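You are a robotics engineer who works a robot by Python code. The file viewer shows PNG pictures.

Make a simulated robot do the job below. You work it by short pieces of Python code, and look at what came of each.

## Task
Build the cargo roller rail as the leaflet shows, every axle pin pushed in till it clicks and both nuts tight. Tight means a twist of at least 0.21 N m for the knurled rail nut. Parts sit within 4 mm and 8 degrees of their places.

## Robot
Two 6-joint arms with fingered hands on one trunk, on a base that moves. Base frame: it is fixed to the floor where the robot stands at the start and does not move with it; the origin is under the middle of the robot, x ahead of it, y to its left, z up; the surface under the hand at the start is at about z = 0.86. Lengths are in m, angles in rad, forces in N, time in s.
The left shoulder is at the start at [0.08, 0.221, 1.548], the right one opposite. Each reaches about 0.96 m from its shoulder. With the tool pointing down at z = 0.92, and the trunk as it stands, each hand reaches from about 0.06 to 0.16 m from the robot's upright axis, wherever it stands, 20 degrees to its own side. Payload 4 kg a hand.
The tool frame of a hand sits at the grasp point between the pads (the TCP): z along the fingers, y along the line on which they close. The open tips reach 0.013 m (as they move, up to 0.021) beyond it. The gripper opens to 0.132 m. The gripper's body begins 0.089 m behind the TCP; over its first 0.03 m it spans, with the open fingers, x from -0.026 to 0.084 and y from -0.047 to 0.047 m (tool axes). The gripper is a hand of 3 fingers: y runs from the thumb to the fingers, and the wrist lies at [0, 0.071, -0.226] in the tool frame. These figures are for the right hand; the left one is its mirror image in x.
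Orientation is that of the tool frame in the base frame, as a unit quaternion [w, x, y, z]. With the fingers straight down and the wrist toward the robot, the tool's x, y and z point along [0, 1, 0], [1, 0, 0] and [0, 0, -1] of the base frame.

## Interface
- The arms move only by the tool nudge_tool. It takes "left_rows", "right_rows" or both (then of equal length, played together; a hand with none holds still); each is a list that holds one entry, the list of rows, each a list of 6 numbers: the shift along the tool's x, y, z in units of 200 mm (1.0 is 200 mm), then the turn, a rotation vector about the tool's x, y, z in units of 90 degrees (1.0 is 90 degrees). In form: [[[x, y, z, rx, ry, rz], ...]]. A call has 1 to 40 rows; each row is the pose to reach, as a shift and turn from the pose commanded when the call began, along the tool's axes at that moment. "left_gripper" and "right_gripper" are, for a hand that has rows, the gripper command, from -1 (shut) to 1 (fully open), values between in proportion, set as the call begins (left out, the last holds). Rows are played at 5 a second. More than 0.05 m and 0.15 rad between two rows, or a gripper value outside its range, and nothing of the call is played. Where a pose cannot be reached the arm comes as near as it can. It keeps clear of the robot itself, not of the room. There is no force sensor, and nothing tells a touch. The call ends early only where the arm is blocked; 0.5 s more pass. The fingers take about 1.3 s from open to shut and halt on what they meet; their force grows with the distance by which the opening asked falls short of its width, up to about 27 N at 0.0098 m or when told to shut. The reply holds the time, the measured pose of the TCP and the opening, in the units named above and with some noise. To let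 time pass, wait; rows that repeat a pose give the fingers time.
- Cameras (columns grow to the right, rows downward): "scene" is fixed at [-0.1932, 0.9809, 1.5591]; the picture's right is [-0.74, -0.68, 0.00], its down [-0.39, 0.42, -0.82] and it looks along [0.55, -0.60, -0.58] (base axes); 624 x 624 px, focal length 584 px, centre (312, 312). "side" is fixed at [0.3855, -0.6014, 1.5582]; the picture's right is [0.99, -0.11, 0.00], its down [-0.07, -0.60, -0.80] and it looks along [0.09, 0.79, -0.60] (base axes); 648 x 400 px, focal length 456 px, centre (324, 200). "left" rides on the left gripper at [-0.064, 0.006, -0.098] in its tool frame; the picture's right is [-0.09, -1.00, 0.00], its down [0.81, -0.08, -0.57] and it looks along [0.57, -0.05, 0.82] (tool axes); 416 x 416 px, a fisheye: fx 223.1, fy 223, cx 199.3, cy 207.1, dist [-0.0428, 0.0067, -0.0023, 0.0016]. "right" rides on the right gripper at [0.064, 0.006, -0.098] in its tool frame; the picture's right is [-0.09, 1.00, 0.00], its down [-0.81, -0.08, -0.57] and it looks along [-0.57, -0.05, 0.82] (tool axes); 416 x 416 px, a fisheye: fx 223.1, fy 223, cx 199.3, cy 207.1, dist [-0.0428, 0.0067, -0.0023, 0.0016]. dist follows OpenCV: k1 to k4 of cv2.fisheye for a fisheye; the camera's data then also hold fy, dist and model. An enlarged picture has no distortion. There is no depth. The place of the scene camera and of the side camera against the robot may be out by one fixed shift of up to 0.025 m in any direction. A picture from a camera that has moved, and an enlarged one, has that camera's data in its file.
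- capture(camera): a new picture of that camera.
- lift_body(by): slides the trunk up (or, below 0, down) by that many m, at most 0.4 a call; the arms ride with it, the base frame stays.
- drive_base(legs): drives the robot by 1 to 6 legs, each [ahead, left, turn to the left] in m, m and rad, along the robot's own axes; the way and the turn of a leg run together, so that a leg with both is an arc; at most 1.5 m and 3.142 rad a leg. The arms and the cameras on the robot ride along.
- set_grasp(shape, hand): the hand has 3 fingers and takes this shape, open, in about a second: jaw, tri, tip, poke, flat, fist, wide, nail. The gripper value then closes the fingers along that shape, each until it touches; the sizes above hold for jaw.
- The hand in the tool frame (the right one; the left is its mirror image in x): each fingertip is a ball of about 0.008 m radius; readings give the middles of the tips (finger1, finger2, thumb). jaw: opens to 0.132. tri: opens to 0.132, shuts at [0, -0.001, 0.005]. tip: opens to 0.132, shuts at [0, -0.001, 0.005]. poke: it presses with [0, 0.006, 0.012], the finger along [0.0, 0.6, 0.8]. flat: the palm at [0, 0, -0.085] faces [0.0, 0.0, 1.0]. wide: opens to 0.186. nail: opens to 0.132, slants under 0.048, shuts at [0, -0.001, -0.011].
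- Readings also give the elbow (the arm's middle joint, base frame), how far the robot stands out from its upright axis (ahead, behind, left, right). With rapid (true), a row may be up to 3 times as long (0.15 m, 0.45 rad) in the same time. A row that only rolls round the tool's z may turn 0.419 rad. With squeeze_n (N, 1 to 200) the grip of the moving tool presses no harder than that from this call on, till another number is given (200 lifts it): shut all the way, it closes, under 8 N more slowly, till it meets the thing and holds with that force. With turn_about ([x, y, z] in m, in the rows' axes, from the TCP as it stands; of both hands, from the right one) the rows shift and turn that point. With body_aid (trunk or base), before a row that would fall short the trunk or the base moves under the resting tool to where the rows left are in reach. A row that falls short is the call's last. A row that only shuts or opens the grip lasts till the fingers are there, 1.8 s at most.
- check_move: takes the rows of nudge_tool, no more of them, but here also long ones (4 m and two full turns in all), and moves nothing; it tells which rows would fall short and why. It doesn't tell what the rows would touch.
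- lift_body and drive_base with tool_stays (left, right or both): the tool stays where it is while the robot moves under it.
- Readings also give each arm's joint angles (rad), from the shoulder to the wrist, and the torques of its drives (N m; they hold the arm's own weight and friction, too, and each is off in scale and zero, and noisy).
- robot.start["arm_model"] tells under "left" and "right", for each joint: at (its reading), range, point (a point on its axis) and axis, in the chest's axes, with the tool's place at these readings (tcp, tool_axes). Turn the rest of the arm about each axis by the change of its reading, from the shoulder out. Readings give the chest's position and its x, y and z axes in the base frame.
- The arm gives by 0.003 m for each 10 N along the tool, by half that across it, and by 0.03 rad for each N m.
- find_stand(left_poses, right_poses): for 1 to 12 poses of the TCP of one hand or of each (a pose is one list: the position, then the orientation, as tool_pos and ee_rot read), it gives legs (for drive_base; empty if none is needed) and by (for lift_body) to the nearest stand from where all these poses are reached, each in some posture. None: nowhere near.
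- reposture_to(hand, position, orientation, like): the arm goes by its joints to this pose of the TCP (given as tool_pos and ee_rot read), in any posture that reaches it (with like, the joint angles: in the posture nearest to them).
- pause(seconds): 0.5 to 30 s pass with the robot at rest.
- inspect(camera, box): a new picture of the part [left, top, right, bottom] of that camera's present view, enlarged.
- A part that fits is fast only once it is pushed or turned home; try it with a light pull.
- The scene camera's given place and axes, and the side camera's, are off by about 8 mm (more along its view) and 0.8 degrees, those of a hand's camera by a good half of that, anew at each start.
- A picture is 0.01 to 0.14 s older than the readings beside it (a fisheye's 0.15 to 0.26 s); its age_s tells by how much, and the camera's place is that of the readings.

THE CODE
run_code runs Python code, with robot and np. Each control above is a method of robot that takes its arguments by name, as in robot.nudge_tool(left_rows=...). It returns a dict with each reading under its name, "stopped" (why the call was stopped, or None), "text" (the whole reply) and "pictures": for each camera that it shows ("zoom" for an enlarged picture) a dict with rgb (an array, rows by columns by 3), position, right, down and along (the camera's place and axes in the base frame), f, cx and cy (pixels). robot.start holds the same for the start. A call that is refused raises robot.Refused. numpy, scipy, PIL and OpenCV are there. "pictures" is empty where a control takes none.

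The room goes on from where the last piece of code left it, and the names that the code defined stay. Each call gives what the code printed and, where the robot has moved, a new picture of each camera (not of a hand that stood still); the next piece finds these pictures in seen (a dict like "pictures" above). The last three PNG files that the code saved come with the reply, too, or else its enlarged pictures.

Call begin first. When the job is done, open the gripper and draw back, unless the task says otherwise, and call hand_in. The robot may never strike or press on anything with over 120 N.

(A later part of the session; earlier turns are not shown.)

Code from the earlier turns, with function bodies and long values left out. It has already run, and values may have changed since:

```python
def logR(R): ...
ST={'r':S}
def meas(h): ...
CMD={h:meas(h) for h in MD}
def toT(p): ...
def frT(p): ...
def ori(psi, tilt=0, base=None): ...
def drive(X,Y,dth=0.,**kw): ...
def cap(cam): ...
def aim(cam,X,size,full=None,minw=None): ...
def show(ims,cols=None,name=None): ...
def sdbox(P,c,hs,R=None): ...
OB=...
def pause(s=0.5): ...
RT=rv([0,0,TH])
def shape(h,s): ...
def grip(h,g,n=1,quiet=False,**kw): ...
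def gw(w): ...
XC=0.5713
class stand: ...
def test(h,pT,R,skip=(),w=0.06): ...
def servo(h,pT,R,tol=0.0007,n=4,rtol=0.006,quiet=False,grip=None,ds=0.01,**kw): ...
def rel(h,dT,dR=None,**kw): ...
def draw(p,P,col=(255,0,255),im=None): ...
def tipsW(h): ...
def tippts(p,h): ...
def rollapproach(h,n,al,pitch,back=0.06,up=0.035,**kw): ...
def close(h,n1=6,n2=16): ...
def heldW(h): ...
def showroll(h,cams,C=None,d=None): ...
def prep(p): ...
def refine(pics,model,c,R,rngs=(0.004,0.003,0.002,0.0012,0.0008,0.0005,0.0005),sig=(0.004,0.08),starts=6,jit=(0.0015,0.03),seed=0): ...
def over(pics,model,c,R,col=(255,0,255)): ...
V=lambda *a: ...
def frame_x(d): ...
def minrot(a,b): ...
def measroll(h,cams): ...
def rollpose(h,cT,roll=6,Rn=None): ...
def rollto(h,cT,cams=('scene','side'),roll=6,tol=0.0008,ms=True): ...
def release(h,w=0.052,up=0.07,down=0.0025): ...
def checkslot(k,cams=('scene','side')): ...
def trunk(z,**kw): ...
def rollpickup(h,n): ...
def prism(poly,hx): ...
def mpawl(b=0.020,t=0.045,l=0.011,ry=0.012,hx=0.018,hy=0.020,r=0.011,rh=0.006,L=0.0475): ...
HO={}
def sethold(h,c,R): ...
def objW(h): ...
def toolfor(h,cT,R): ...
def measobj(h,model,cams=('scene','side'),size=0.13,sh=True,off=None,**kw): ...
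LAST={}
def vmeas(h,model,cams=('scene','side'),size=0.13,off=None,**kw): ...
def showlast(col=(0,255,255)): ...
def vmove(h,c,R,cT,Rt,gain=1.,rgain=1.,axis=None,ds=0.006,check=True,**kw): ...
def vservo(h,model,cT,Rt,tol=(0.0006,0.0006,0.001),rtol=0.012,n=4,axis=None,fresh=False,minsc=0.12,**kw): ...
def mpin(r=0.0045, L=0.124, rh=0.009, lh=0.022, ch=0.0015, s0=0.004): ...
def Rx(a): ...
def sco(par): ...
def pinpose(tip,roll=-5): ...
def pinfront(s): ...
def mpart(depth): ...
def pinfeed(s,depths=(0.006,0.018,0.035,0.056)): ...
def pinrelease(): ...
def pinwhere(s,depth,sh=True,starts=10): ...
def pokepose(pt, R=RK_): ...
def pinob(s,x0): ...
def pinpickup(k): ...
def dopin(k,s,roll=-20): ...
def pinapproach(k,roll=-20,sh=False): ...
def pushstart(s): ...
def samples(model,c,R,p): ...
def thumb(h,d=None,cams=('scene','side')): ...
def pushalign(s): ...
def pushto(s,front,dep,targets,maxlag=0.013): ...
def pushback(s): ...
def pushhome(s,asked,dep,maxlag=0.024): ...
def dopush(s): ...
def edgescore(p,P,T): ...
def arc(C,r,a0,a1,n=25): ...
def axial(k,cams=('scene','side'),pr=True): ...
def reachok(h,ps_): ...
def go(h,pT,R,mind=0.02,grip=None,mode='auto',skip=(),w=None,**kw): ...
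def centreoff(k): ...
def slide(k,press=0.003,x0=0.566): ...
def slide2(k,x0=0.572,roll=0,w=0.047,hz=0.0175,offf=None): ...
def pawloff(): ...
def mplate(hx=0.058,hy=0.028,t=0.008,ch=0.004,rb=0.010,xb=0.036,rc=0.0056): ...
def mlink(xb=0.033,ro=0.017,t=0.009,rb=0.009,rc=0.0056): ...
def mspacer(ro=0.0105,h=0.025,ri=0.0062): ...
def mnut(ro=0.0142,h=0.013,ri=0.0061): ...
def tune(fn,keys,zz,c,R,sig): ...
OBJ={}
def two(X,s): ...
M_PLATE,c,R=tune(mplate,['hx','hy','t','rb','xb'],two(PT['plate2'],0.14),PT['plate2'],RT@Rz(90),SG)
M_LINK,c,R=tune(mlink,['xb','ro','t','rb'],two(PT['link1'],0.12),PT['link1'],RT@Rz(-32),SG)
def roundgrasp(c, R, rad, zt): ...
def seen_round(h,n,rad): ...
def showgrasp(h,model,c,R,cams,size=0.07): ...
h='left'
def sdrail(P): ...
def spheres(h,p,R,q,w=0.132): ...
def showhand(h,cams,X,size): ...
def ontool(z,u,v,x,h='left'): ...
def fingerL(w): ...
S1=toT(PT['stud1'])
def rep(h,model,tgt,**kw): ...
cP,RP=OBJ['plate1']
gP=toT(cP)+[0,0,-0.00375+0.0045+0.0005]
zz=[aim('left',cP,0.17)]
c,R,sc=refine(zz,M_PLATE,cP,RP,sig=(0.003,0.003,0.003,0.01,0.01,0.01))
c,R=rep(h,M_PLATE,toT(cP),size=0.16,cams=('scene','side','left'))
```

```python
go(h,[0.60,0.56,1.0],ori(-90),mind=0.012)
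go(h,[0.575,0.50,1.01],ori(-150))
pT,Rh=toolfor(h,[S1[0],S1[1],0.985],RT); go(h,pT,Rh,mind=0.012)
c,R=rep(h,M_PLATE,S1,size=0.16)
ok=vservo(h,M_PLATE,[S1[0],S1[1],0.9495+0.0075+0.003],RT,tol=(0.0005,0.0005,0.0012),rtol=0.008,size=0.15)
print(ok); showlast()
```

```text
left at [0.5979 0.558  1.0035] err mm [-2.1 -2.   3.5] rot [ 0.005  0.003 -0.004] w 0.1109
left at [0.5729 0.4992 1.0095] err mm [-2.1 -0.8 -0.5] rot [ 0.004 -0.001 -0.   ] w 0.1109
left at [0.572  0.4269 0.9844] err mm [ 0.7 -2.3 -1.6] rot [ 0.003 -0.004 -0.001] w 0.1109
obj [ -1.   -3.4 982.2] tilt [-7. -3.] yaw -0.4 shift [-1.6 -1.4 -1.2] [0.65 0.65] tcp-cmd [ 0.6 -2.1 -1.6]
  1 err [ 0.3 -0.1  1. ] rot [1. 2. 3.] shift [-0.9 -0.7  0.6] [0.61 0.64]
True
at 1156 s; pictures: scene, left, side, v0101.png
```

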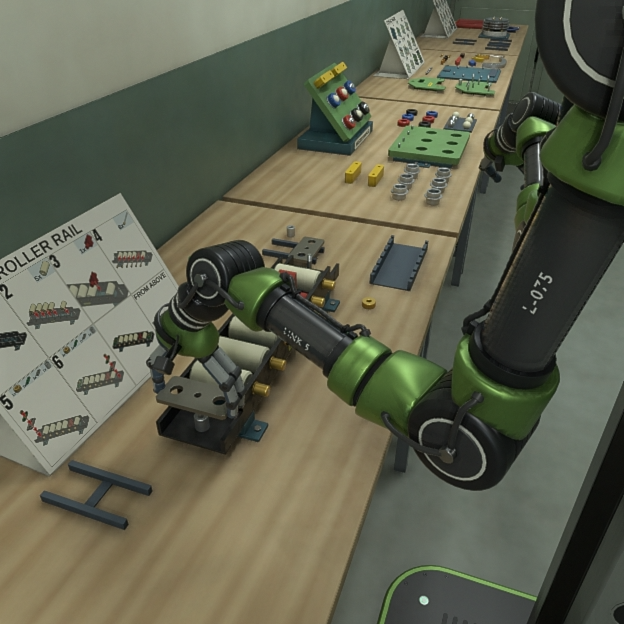

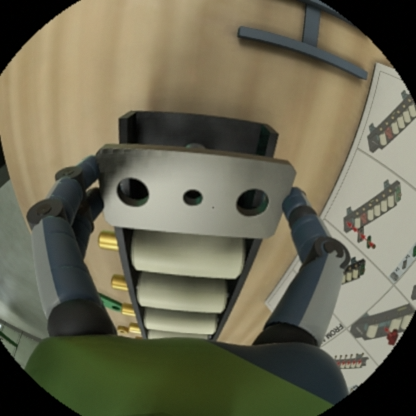

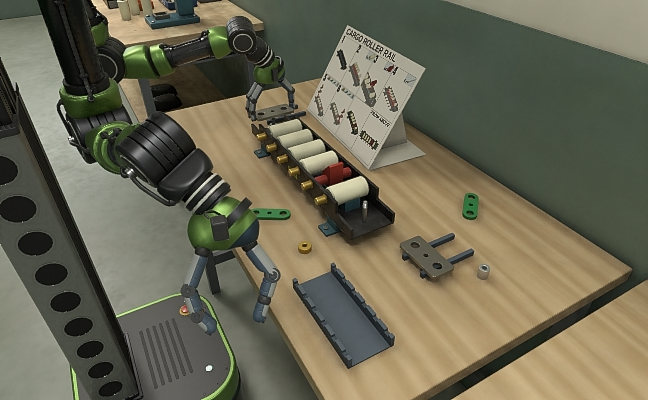

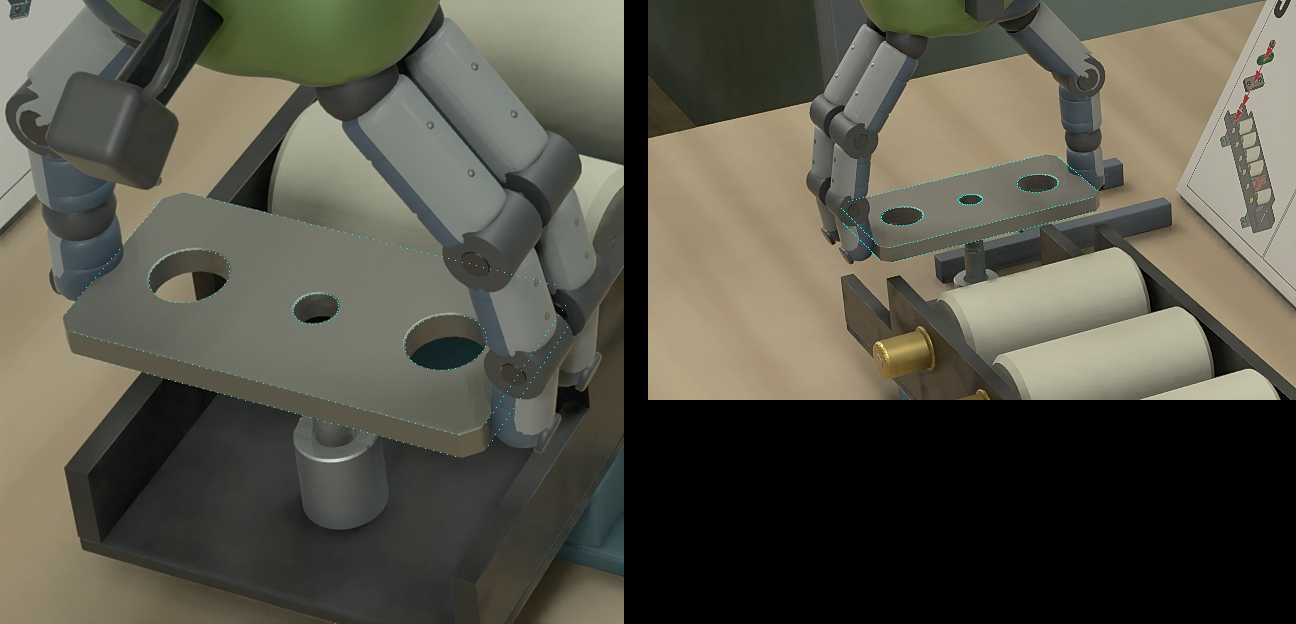

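```python
def descend(h,model,S,zs,Rt=None,gxy=0.6,size=0.15,maxtilt=0.03,ds=0.003,**kw):
    for z in zs:
        c,R=objW(h); e=toT(c)-[S[0],S[1],z]
        e[:2]=(toT(LAST['c'])[:2]-S[:2])*gxy; e[2]=LAST['c'][2]-z
        rel(h,-e,ds=ds); c,R=rep(h,model,S,size=size,**kw)
        if c[2]-z>0.0022 or np.linalg.norm(R[:2,2])>maxtilt or LAST['sc'].max()<0.2: print('HALT'); return False
    return True
descend(h,M_PLATE,S1,[0.9535,0.9465,0.936]); showlast()
```

```text
obj [ -0.7   0.2 952.9] tilt [ 1. -2.] yaw 0.2 shift [ 0.3  0.3 -1.2] [0.63 0.61] tcp-cmd [ 0.7 -1.5 -0.7]
obj [ -0.8  -0.  947.2] tilt [ 1. -1.] yaw 0.2 shift [ 0.3 -0.3 -0.1] [0.62 0.58] tcp-cmd [-0.1 -1.3  0.1]
obj [  0.1  -0.5 935.2] tilt [ 1. -3.] yaw 0.3 shift [ 0.8 -0.3  1.3] [0.59 0.48] tcp-cmd [-0.4 -1.6 -2. ]
at 1161 s; pictures: scene, left, side, v0102.png
```

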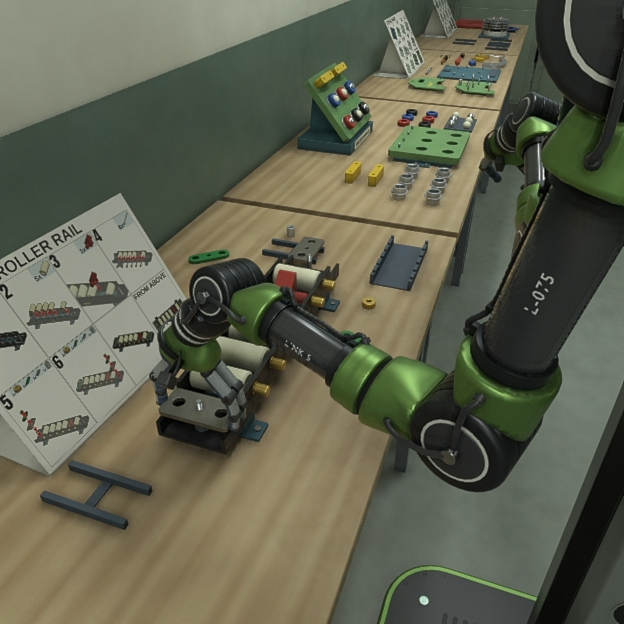

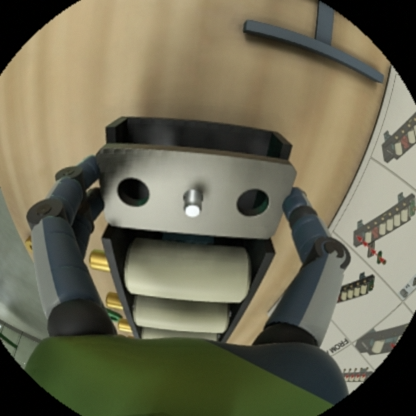

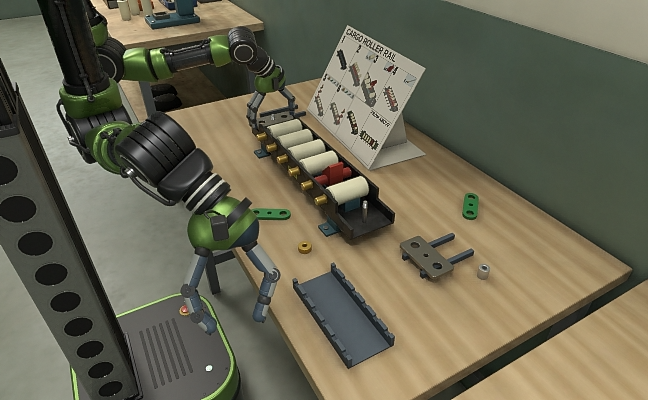

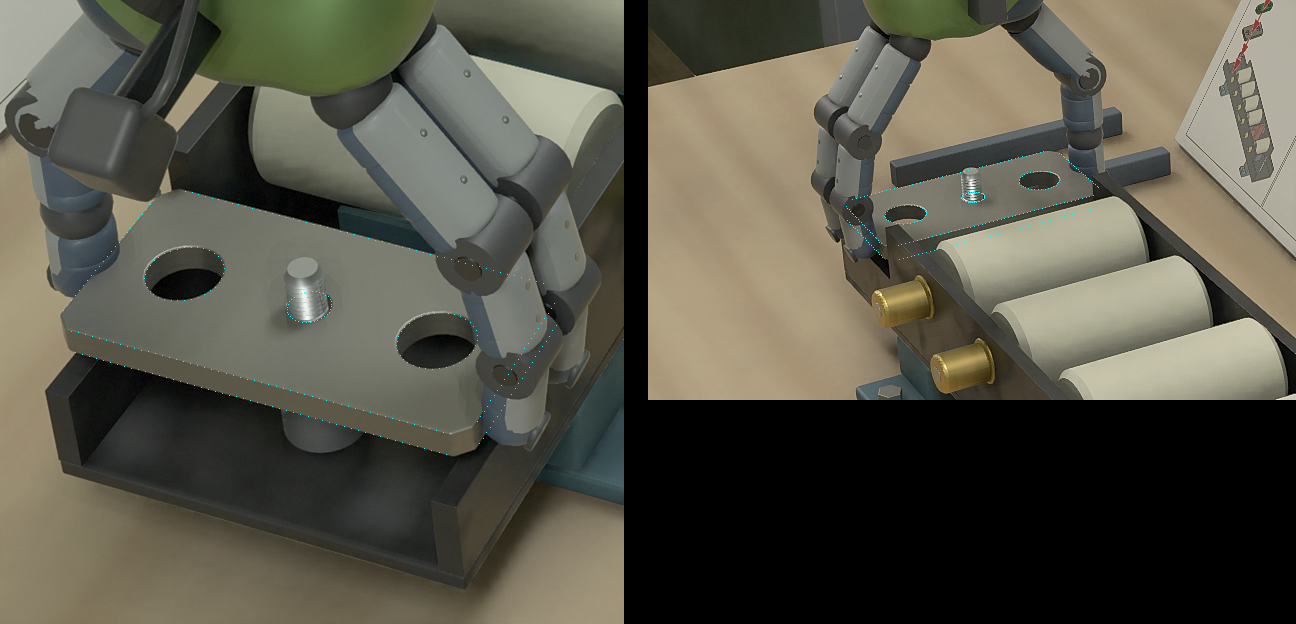

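```python
descend(h,M_PLATE,S1,[0.9272])
grip(h,1,3); pause()
rel(h,[0,0,0.03],ds=0.006); rel(h,[0,0,0.09]); pause()
c0=frT([S1[0],S1[1],0.9275]); zz=two(c0,0.15); c,R,sc=refine(zz,M_PLATE,c0,RT); print(toT(c),RT.T@logR(R@RT.T),sc); show(over(zz,M_PLATE,c,R)); OBJ['plate1']=(c,R)
```

```text
obj [ -0.2   0.5 928.1] tilt [1. 1.] yaw 0.2 shift [-0.2  1.3  0.4] [0.66 0.31] tcp-cmd [-0.5 -2.1 -1.5]
w 0.1298 [[-0.0125, 0.073, 0.0045], [0.0118, 0.0742, 0.0048], [0.0002, -0.0759, 0.0044]]
[0.5712 0.4296 0.927 ] [-0.0018  0.0014  0.003 ] [0.87 0.37]
at 1168 s; pictures: scene, left, side, v0103.png
```

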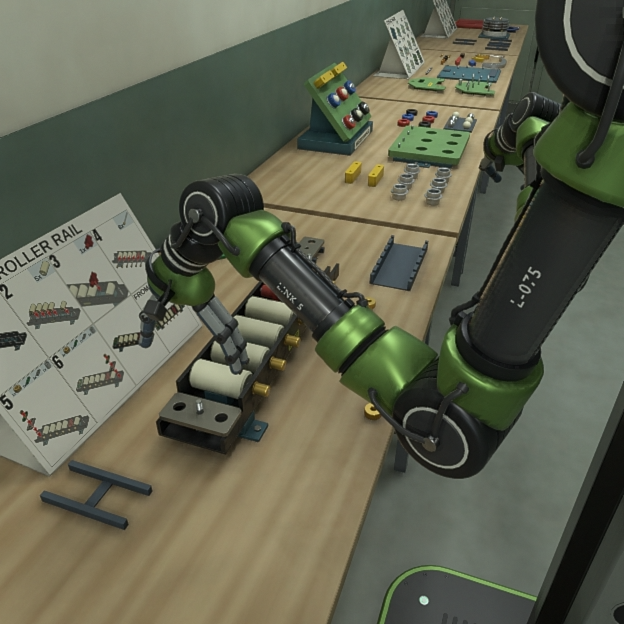

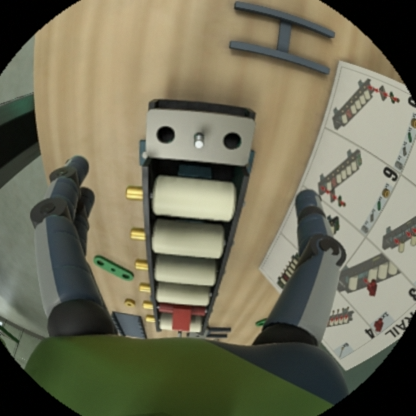

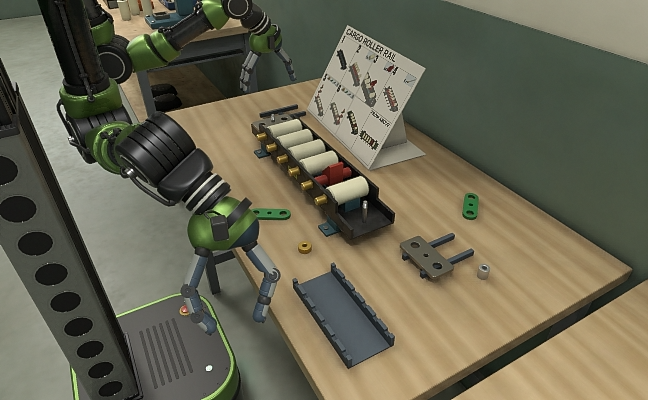

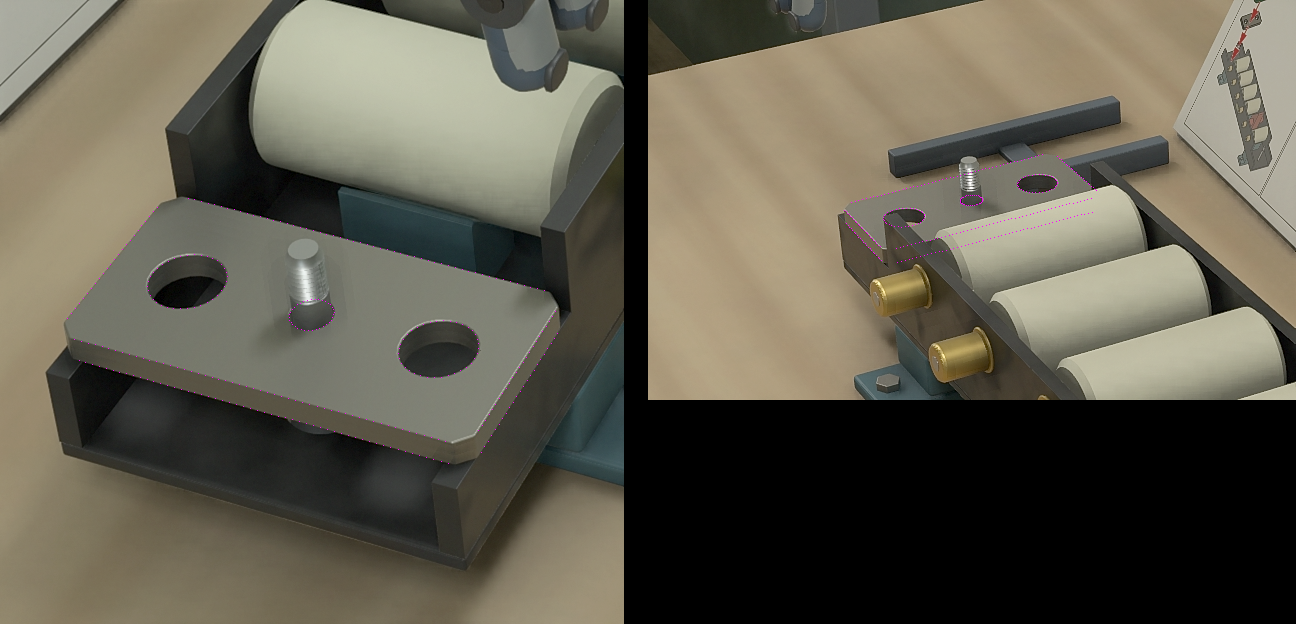

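```python
OB['plate1']=lambda P:sdbox(P,[XC,0.4291,0.9232],[0.058,0.028,0.004])
cL,RL=OBJ['link1']; yl=np.degrees(np.arctan2(*(RT.T@RL[:,0])[[1,0]])); print(toT(cL),yl)
for Y in (0.05,0.12,0.2):
  for z in (1.48,1.54):
    with stand(0.044,Y,z):
        print(Y,z,test(h,toT(cL)+[0,0,0.004],ori(yl-90),w=0.045),test(h,toT(cL)+[0,0,0.15],ori(yl-90),w=0.045),test(h,[XC,0.4291,0.94],ori(-90),w=0.045,skip=['plate1']))
go(h,[0.52,0.40,1.08],ori(-130),grip=gw(0.045))
drive(0.044,0.12)
```

```text
[0.4105 0.1055 0.8681] -32.058103743362445
0.05 1.48 ((0.0, 'table'), 0, 0.25, [-0.73, -0.12, 1.78, -0.7, -1.75, -1.5]) None ((0.006, 'rail'), 8, 0.38, [0.19, 0.21, 1.59, -0.68, -1.63, -1.87])
0.05 1.54 ((0.0, 'table'), 0, 0.39, [-0.73, -0.11, 1.59, -0.68, -1.62, -1.38]) ((0.088, 'pin3'), 24, 0.06, [-0.73, -0.1, 2.01, -0.74, -1.94, -1.67]) ((0.006, 'rail'), 8, 0.51, [0.19, 0.2, 1.43, -0.68, -1.5, -1.76])
0.12 1.48 ((0.0, 'table'), 0, 0.17, [-0.87, 0.01, 1.64, -0.68, -1.83, -1.39]) None ((0.006, 'rail'), 8, 0.28, [0.04, 0.19, 1.62, -0.71, -1.73, -1.76])
0.12 1.54 ((0.0, 'table'), 0, 0.31, [-0.87, 0.03, 1.45, -0.66, -1.7, -1.27]) None ((0.006, 'rail'), 8, 0.41, [0.04, 0.18, 1.46, -0.7, -1.6, -1.65])
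0.2 1.48 ((0.0, 'table'), 0, 0.13, [-0.98, 0.19, 1.43, -0.66, -1.88, -1.27]) None ((0.006, 'rail'), 8, 0.16, [-0.14, 0.2, 1.61, -0.72, -1.84, -1.62])
0.2 1.54 ((0.0, 'table'), 0, 0.28, [-0.98, 0.21, 1.22, -0.63, -1.73, -1.15]) None ((0.006, 'rail'), 8, 0.3, [-0.14, 0.19, 1.44, -0.7, -1.71, -1.51])
left at [0.5186 0.3975 1.081 ] err mm [-1.4 -2.5  1. ] rot [ 0.001 -0.003  0.003] w 0.0445
base [ 0.0416  0.1186 -0.0113] None
at 1173 s; pictures: scene, right, left, side
```

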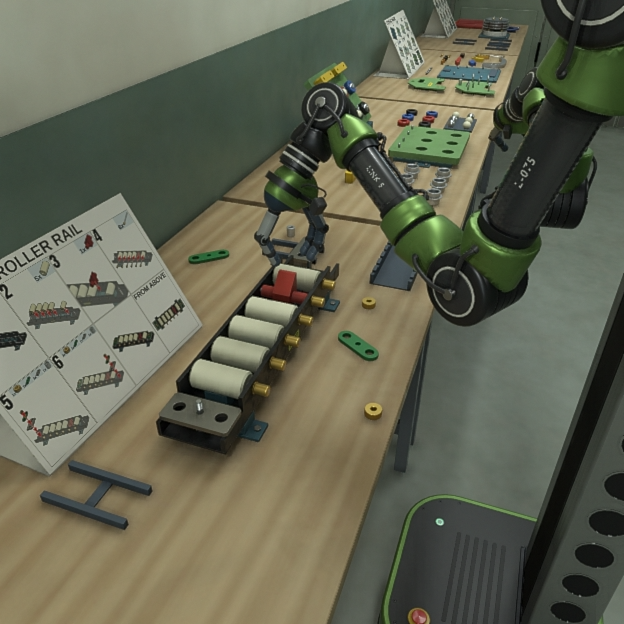

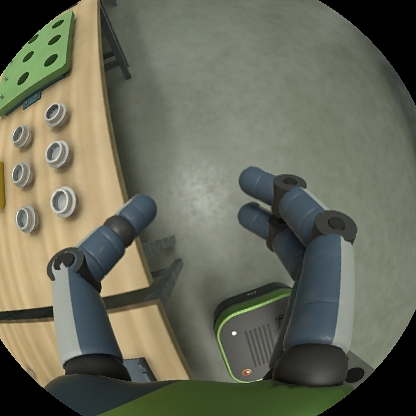

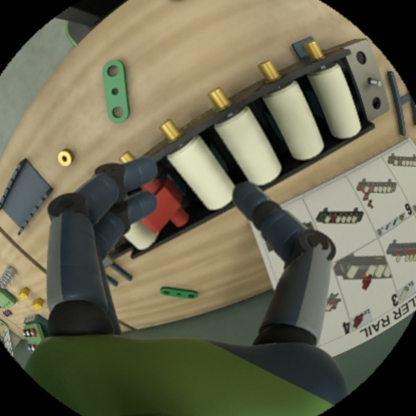

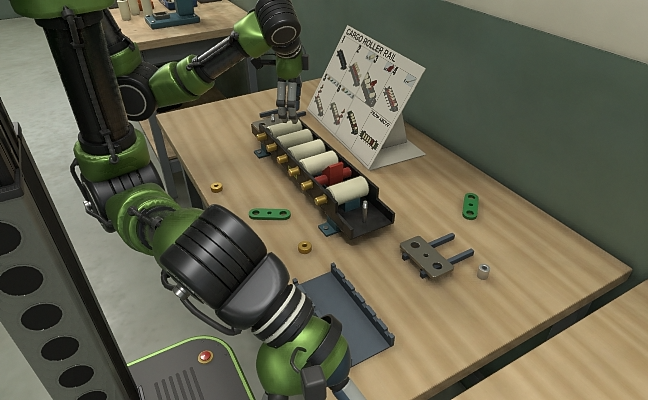

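```python
drive(0.0,0.09); trunk(1.56)
print(test(h,toT(cL)+[0,0,0.004],ori(yl-90),w=0.045),test(h,toT(cL)+[0,0,0.15],ori(yl-90),w=0.045),test(h,[XC,0.4291,0.94],ori(-90),w=0.045,skip=['plate1']),test(h,[XC,0.4291,1.03],ori(-90),w=0.045,skip=['plate1']))
go(h,[0.46,0.14,1.07],ori(-150))
shape(h,'nail'); ims=[]
for w in (0.046,0.033):
    grip(h,gw(w),3); pause(); p=meas(h)[0]
    ims+=[draw(z,tippts(z,h),(255,0,0)) for z in two(p,0.09)]+[cap('left')]
show(ims,3)
```

```text
base [ 0.003   0.0889 -0.0083] None
chest [-0.0328, 0.0852, 1.5598] None
((0.0, 'table'), 0, 0.44, [-0.73, 0.07, 1.34, -0.68, -1.56, -1.33]) ((0.088, 'pin3'), 24, 0.11, [-0.73, 0.05, 1.8, -0.73, -1.89, -1.62]) ((0.006, 'rail'), 8, 0.53, [0.11, 0.32, 1.21, -0.7, -1.48, -1.62]) ((0.072, 'stud1'), 24, 0.32, [0.11, 0.31, 1.48, -0.7, -1.68, -1.79])
left at [0.4623 0.1413 1.0692] err mm [ 2.3  1.3 -0.8] rot [ 0.001  0.004 -0.   ] w 0.0449
w 0.0458 [[-0.0109, 0.0316, -0.0108], [0.0127, 0.0311, -0.0114], [-0.0001, -0.0316, -0.0122]]
w 0.0323 [[-0.0123, 0.024, -0.011], [0.0114, 0.0241, -0.0107], [-0.0002, -0.0252, -0.012]]
at 1183 s; pictures: scene, right, left, side, v0104.png
```

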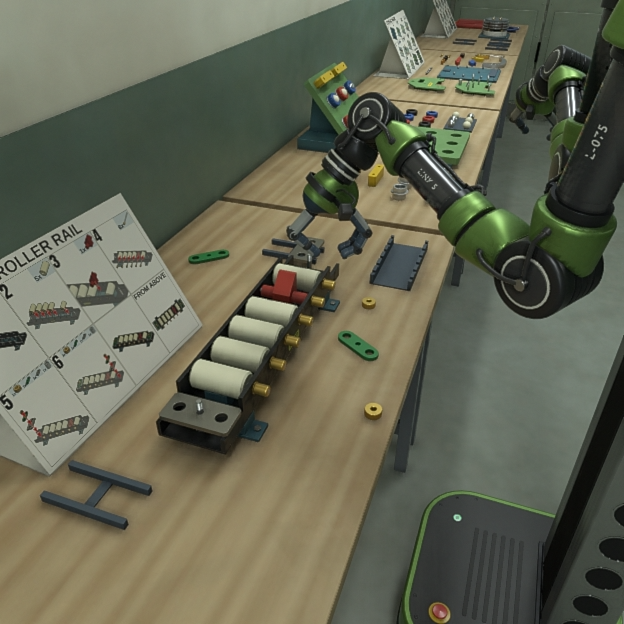

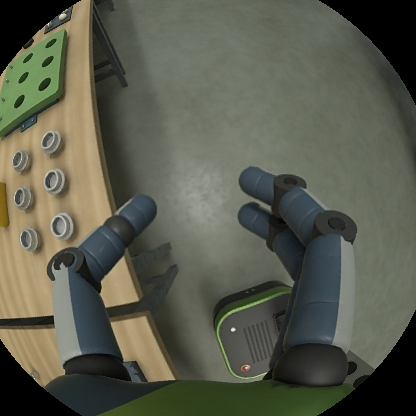

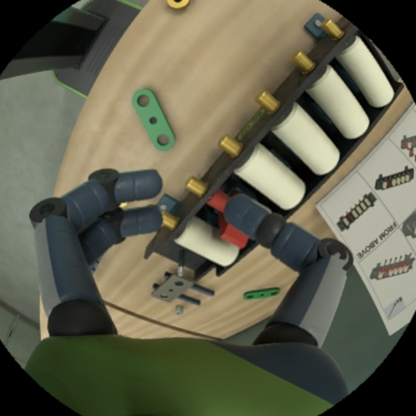

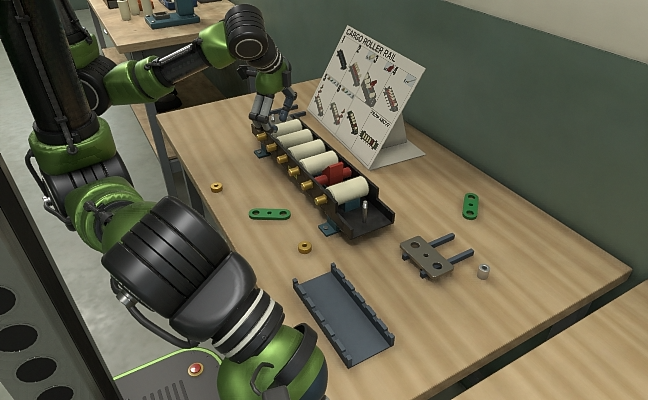

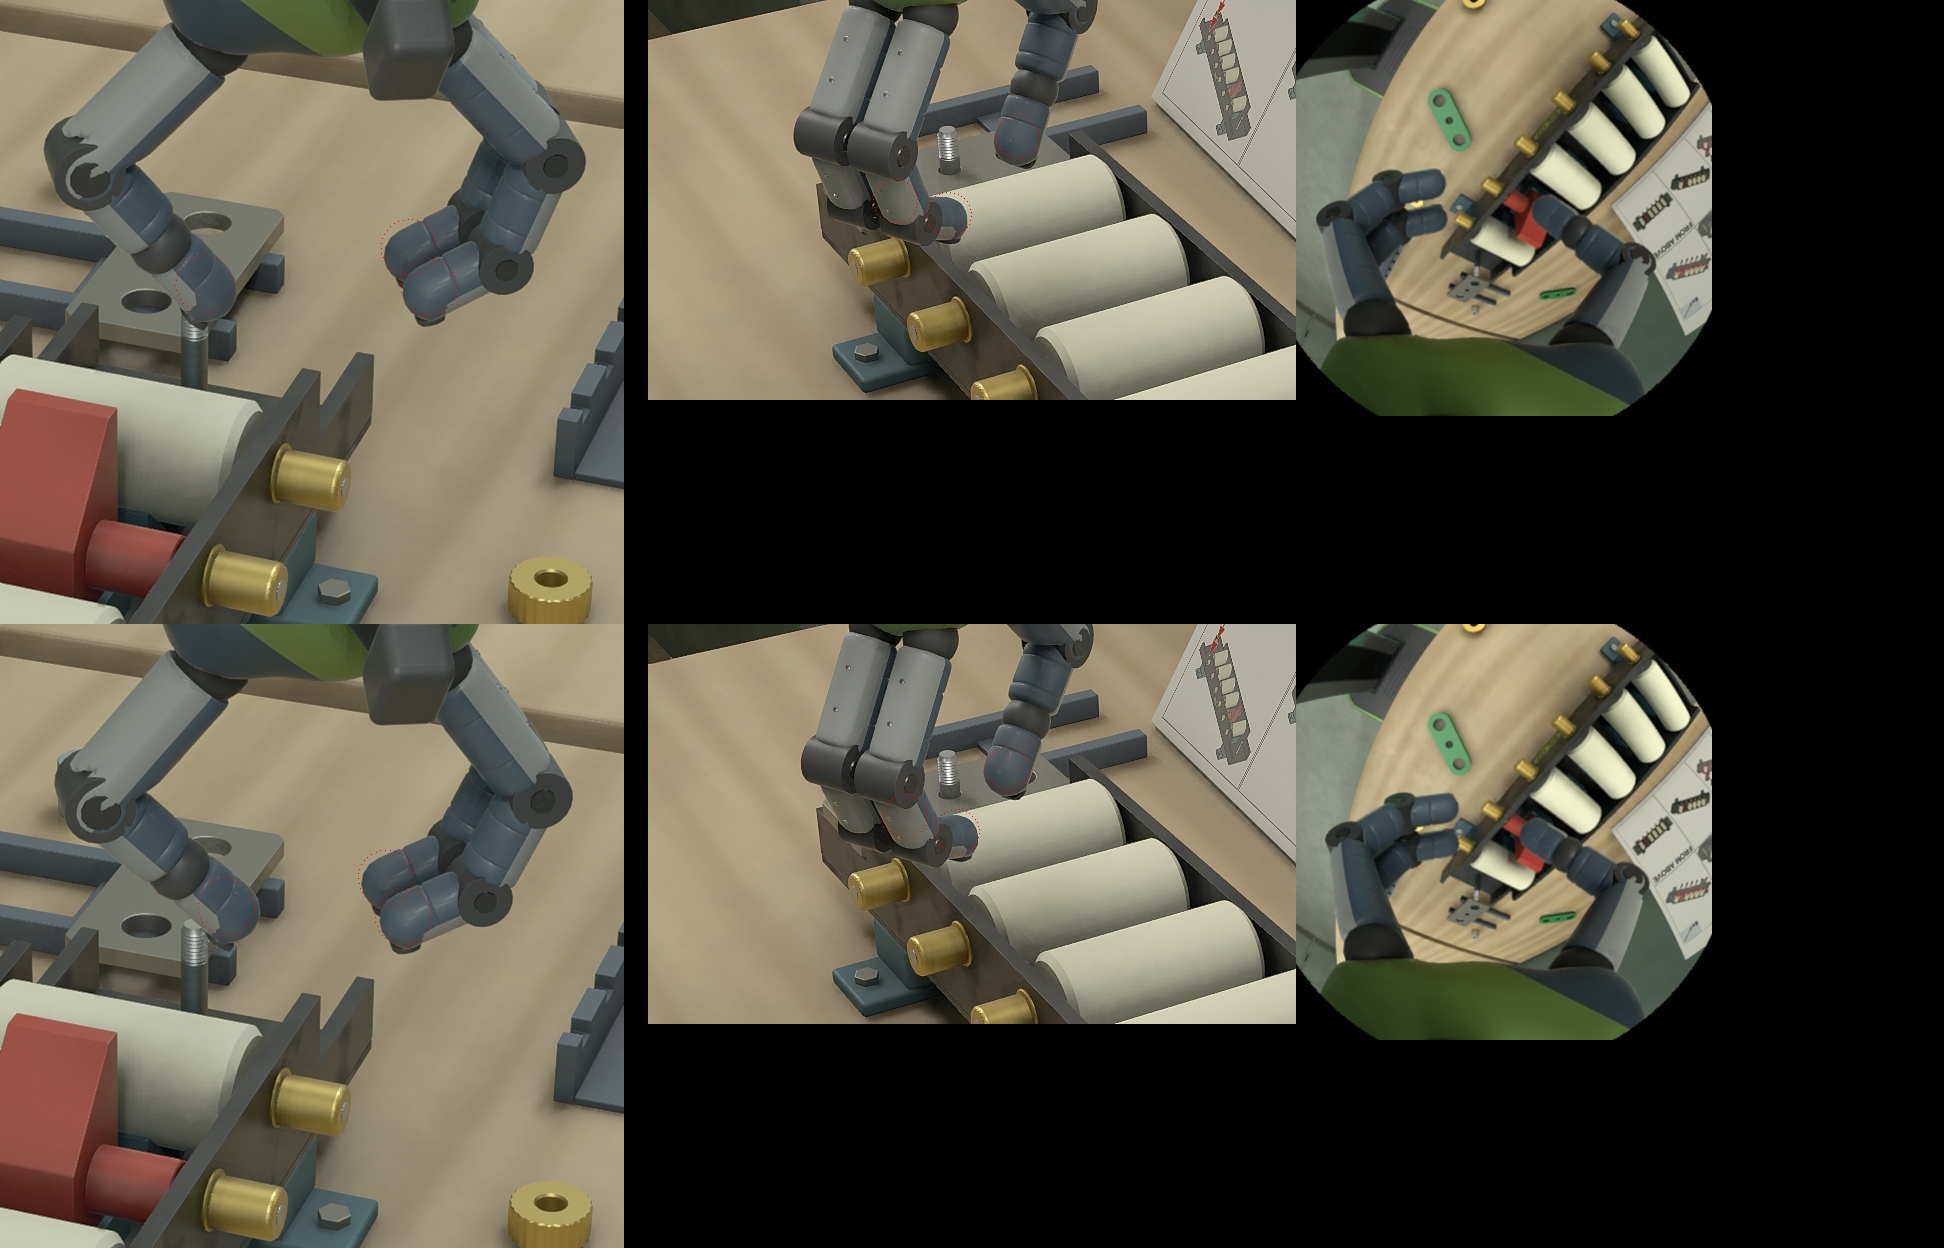

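```python
shape(h,'jaw'); grip(h,gw(0.046),2)
RLk=ori(yl-90); gL=toT(cL); gL[2]=0.859+0.0045+0.0085
go(h,gL+[0,0,0.12],RLk); go(h,gL+[0,0,0.03],RLk,mind=0.015)
servo(h,gL+[0,0,0.012],RLk)
zz=[aim('left',cL,0.13)]; c,R,sc=refine(zz,M_LINK,cL,RL,sig=(0.003,0.003,0.003,0.01,0.01,0.02)); print('hand cam sees link off',RT.T@(c-cL)*1000,RT.T@logR(R@RL.T),sc)
showgrasp(h,M_LINK,cL,RL,('scene','side','left'),size=0.13)
```

```text
w 0.0448 [[-0.0123, 0.0311, 0.0057], [0.0114, 0.0313, 0.0056], [-0.0006, -0.0304, 0.0042]]
left at [0.411  0.1082 0.9916] err mm [ 0.5  2.6 -0.4] rot [ 0.003 -0.008  0.001] w 0.0461
left at [0.4092 0.1091 0.9012] err mm [-1.4  3.6 -0.8] rot [ 0.004 -0.005 -0.001] w 0.0461
servo 4 at [0.4109 0.1059 0.8849] err [0.4 0.4 0.9] rot [-4.  2. -1.] cmd-tgt [ 0.9 -0.8 -1.1]
hand cam sees link off [-1.7259  1.566  -0.6438] [0.0011 0.0016 0.0006] [0.79]
at 1193 s; pictures: scene, left, side, v0105.png
```

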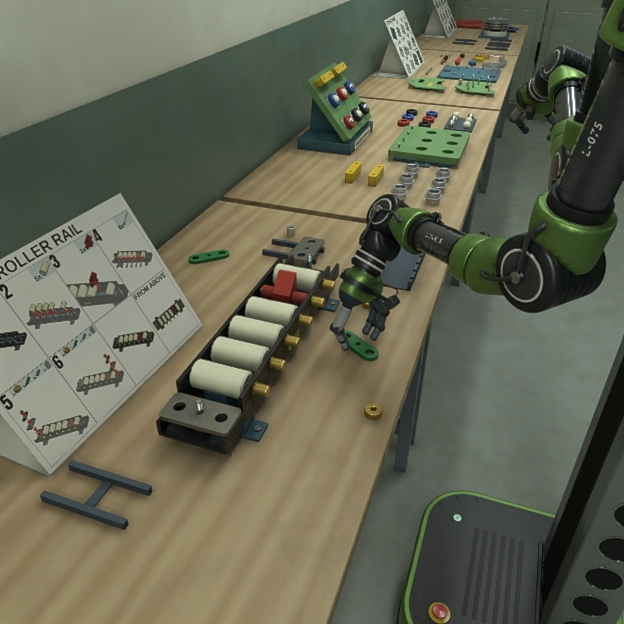

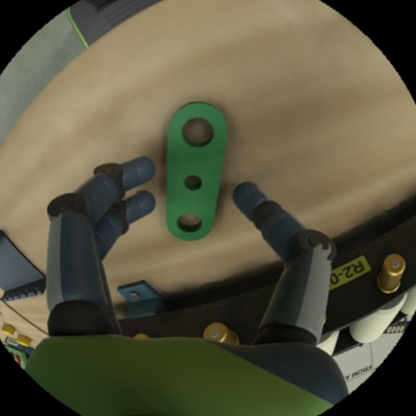

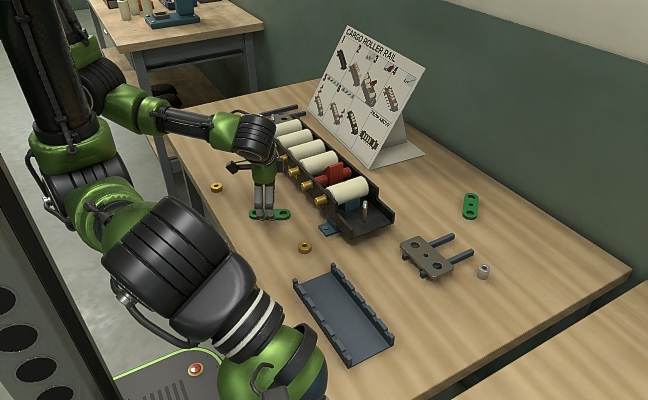

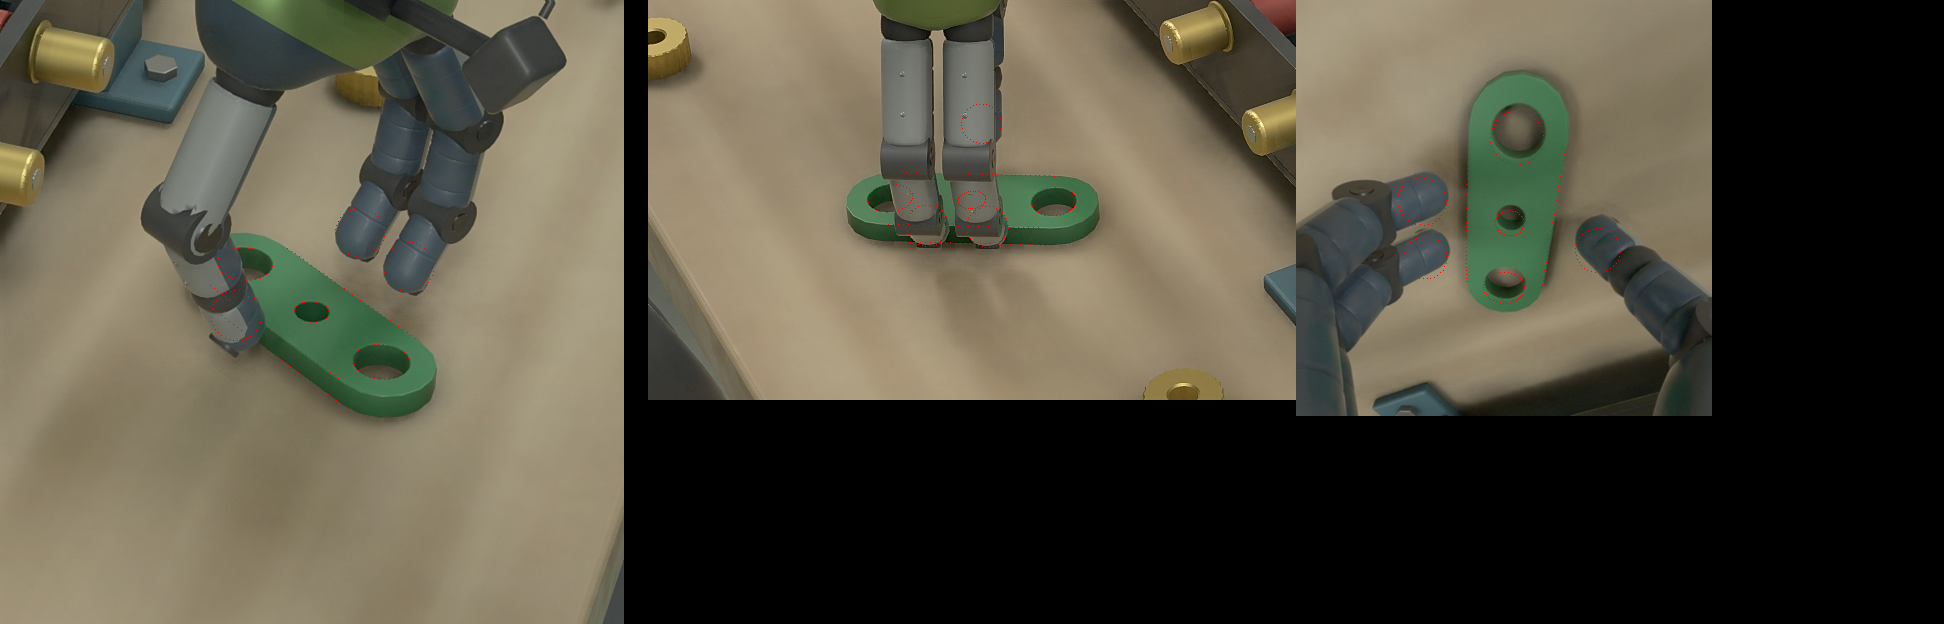

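```python
rel(h,[0,0,-0.009],ds=0.004); pause()
for i in range(3):
    print(toT(CMD[h][0]),toT(meas(h)[0]),tipsW(h)[:,2]); rel(h,[0,0,-0.0015],ds=0.002); pause()
print(toT(CMD[h][0]),toT(meas(h)[0]),tipsW(h)[:,2])
grip(h,-1,squeeze_n=5); pause(); print(toT(meas(h)[0]),tipsW(h)[:,2])
grip(h,-1,3,squeeze_n=11); pause(); print(toT(meas(h)[0]),tipsW(h)[:,2])
c,R,sc=refine(two(cL,0.13),M_LINK,cL,RL); print(RT.T@(c-cL)*1000,sc); sethold(h,c,R)
rel(h,[0,0,0.012],ds=0.004); c,R=rep(h,M_LINK,toT(cL),size=0.13); print(HO[h][0]*1000,ST['r']['left_fingertips']); showlast()
```

```text
[0.4114 0.1048 0.8739] [0.4124 0.1057 0.8744] [0.8687 0.8689 0.8713]
[0.4114 0.1048 0.8724] [0.4127 0.1057 0.8741] [0.8692 0.8687 0.8708]
[0.4114 0.1048 0.8709] [0.412  0.1047 0.8747] [0.8697 0.8696 0.8717]
[0.4114 0.1048 0.8694] [0.412  0.1044 0.8745] [0.869  0.8696 0.8716]
w 0.0355 [[-0.0121, 0.0239, 0.005], [0.0126, 0.025, 0.0051], [0.0005, -0.0294, 0.004]]
[0.4125 0.1056 0.8741] [0.8688 0.8692 0.8703]
w 0.0313 [[-0.0121, 0.0193, 0.0052], [0.0117, 0.0208, 0.0048], [-0.0008, -0.0255, 0.0039]]
[0.413  0.1051 0.8739] [0.8686 0.8691 0.8701]
[2.366  2.5437 0.0359] [0.55 0.4 ]
obj [  1.1   2.9 875.3] tilt [-1.  3.] yaw -33.4 shift [ 0.  -0.  -0.4] [0.53 0.38] tcp-cmd [0.3 0.7 0.1]
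[-1.6432 -2.5103  6.1832] [[-0.0117, 0.021, 0.0051], [0.0117, 0.0208, 0.0048], [0.0001, -0.0251, 0.0038]]
at 1202 s; pictures: scene, left, side, v0106.png
```

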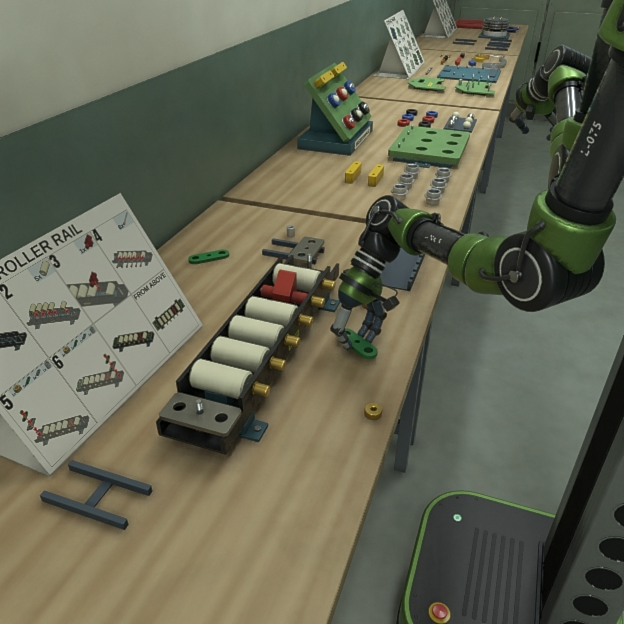

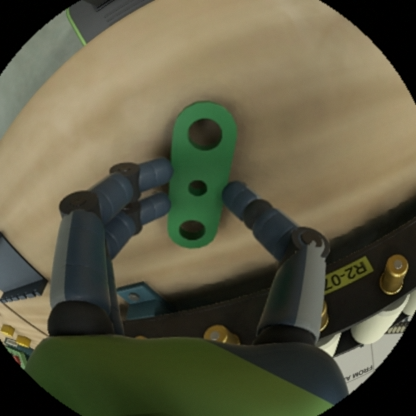

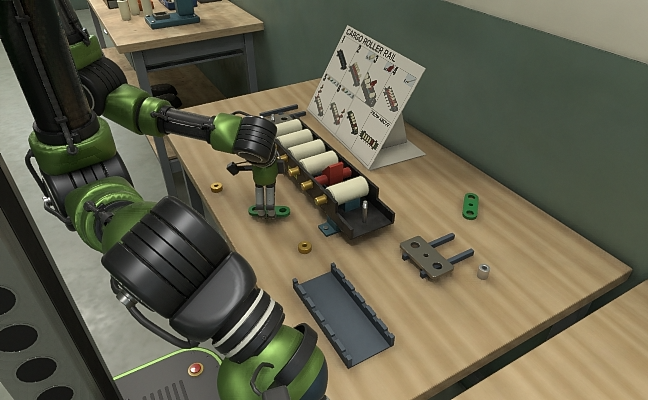

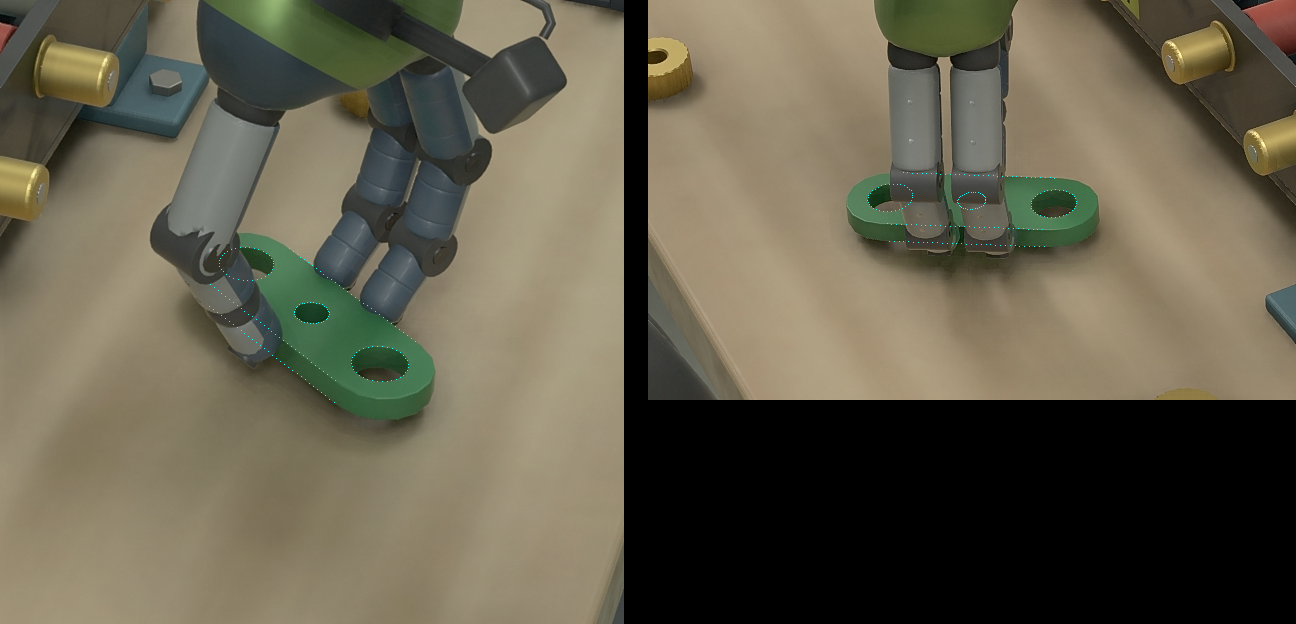

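```python
a=aim('left',objW(h)[0],0.08); pause(8); c,R=rep(h,M_LINK,toT(cL),size=0.13); print(HO[h][0]*1000,ST['r']['left_fingertips'],ST['r']['left_grip_width'])
b=aim('left',objW(h)[0],0.08); show([a,b])
```

```text
obj [  1.6   3.6 874.9] tilt [12. 28.] yaw -33.4 shift [ 0.4  0.6 -0.3] [0.54 0.38] tcp-cmd [0.3 0.7 0. ]
[-1.5962 -3.275   6.5265] [[-0.0121, 0.0211, 0.0051], [0.0115, 0.0204, 0.0054], [-0.0005, -0.0266, 0.0043]] 0.0291
at 1211 s; pictures: scene, side, v0107.png
```

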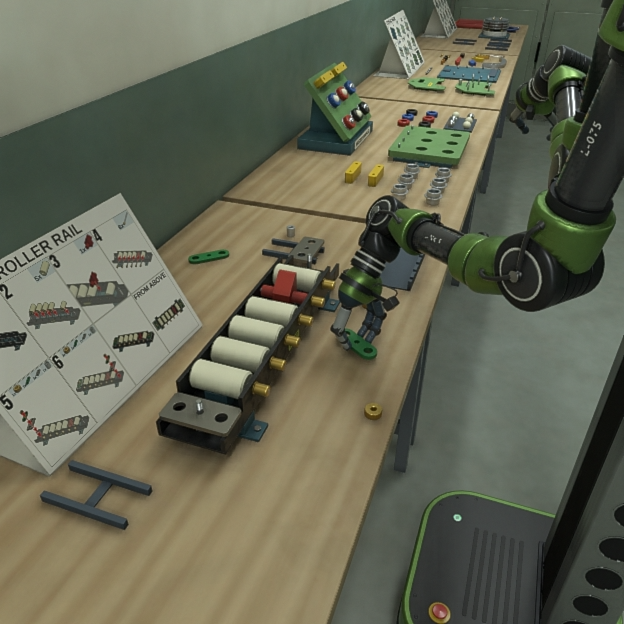

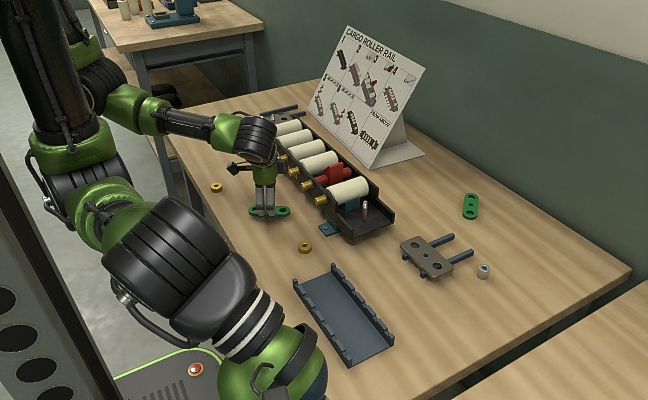

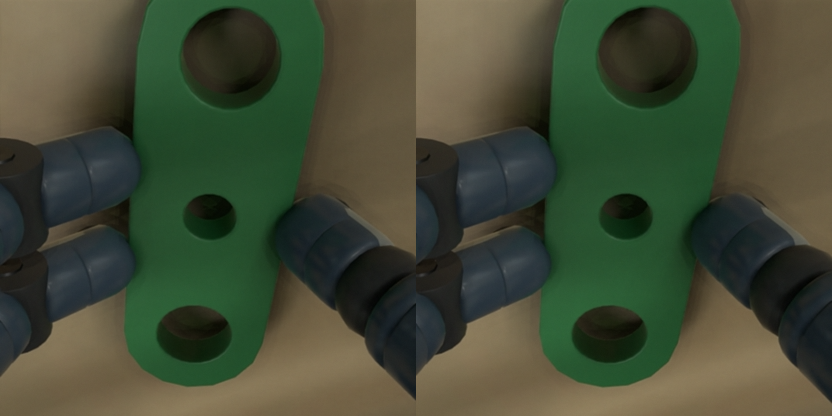

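```python
rel(h,[0,0,-0.0085],ds=0.004); grip(h,gw(0.046),2); rel(h,[0,0,0.05],ds=0.01); pause()
c,R,sc=refine(two(cL,0.13),M_LINK,cL+RT@[0.002,0.003,0],RL,sig=(0.004,0.004,0.0005,0.003,0.003,0.08)); print(toT(c),sc); cL,RL=c,R; OBJ['link1']=(c,R)
yl=np.degrees(np.arctan2(*(RT.T@RL[:,0])[[1,0]])); print(yl)
show(over(two(cL,0.13),M_LINK,c,R))
```

```text
w 0.041 [[-0.0121, 0.0257, 0.0038], [0.0116, 0.0263, 0.0042], [-0.0003, -0.0273, 0.0035]]
[0.4108 0.1074 0.8681] [0.83 0.87]
-32.9149682888704
at 1216 s; pictures: scene, left, side, v0108.png
```

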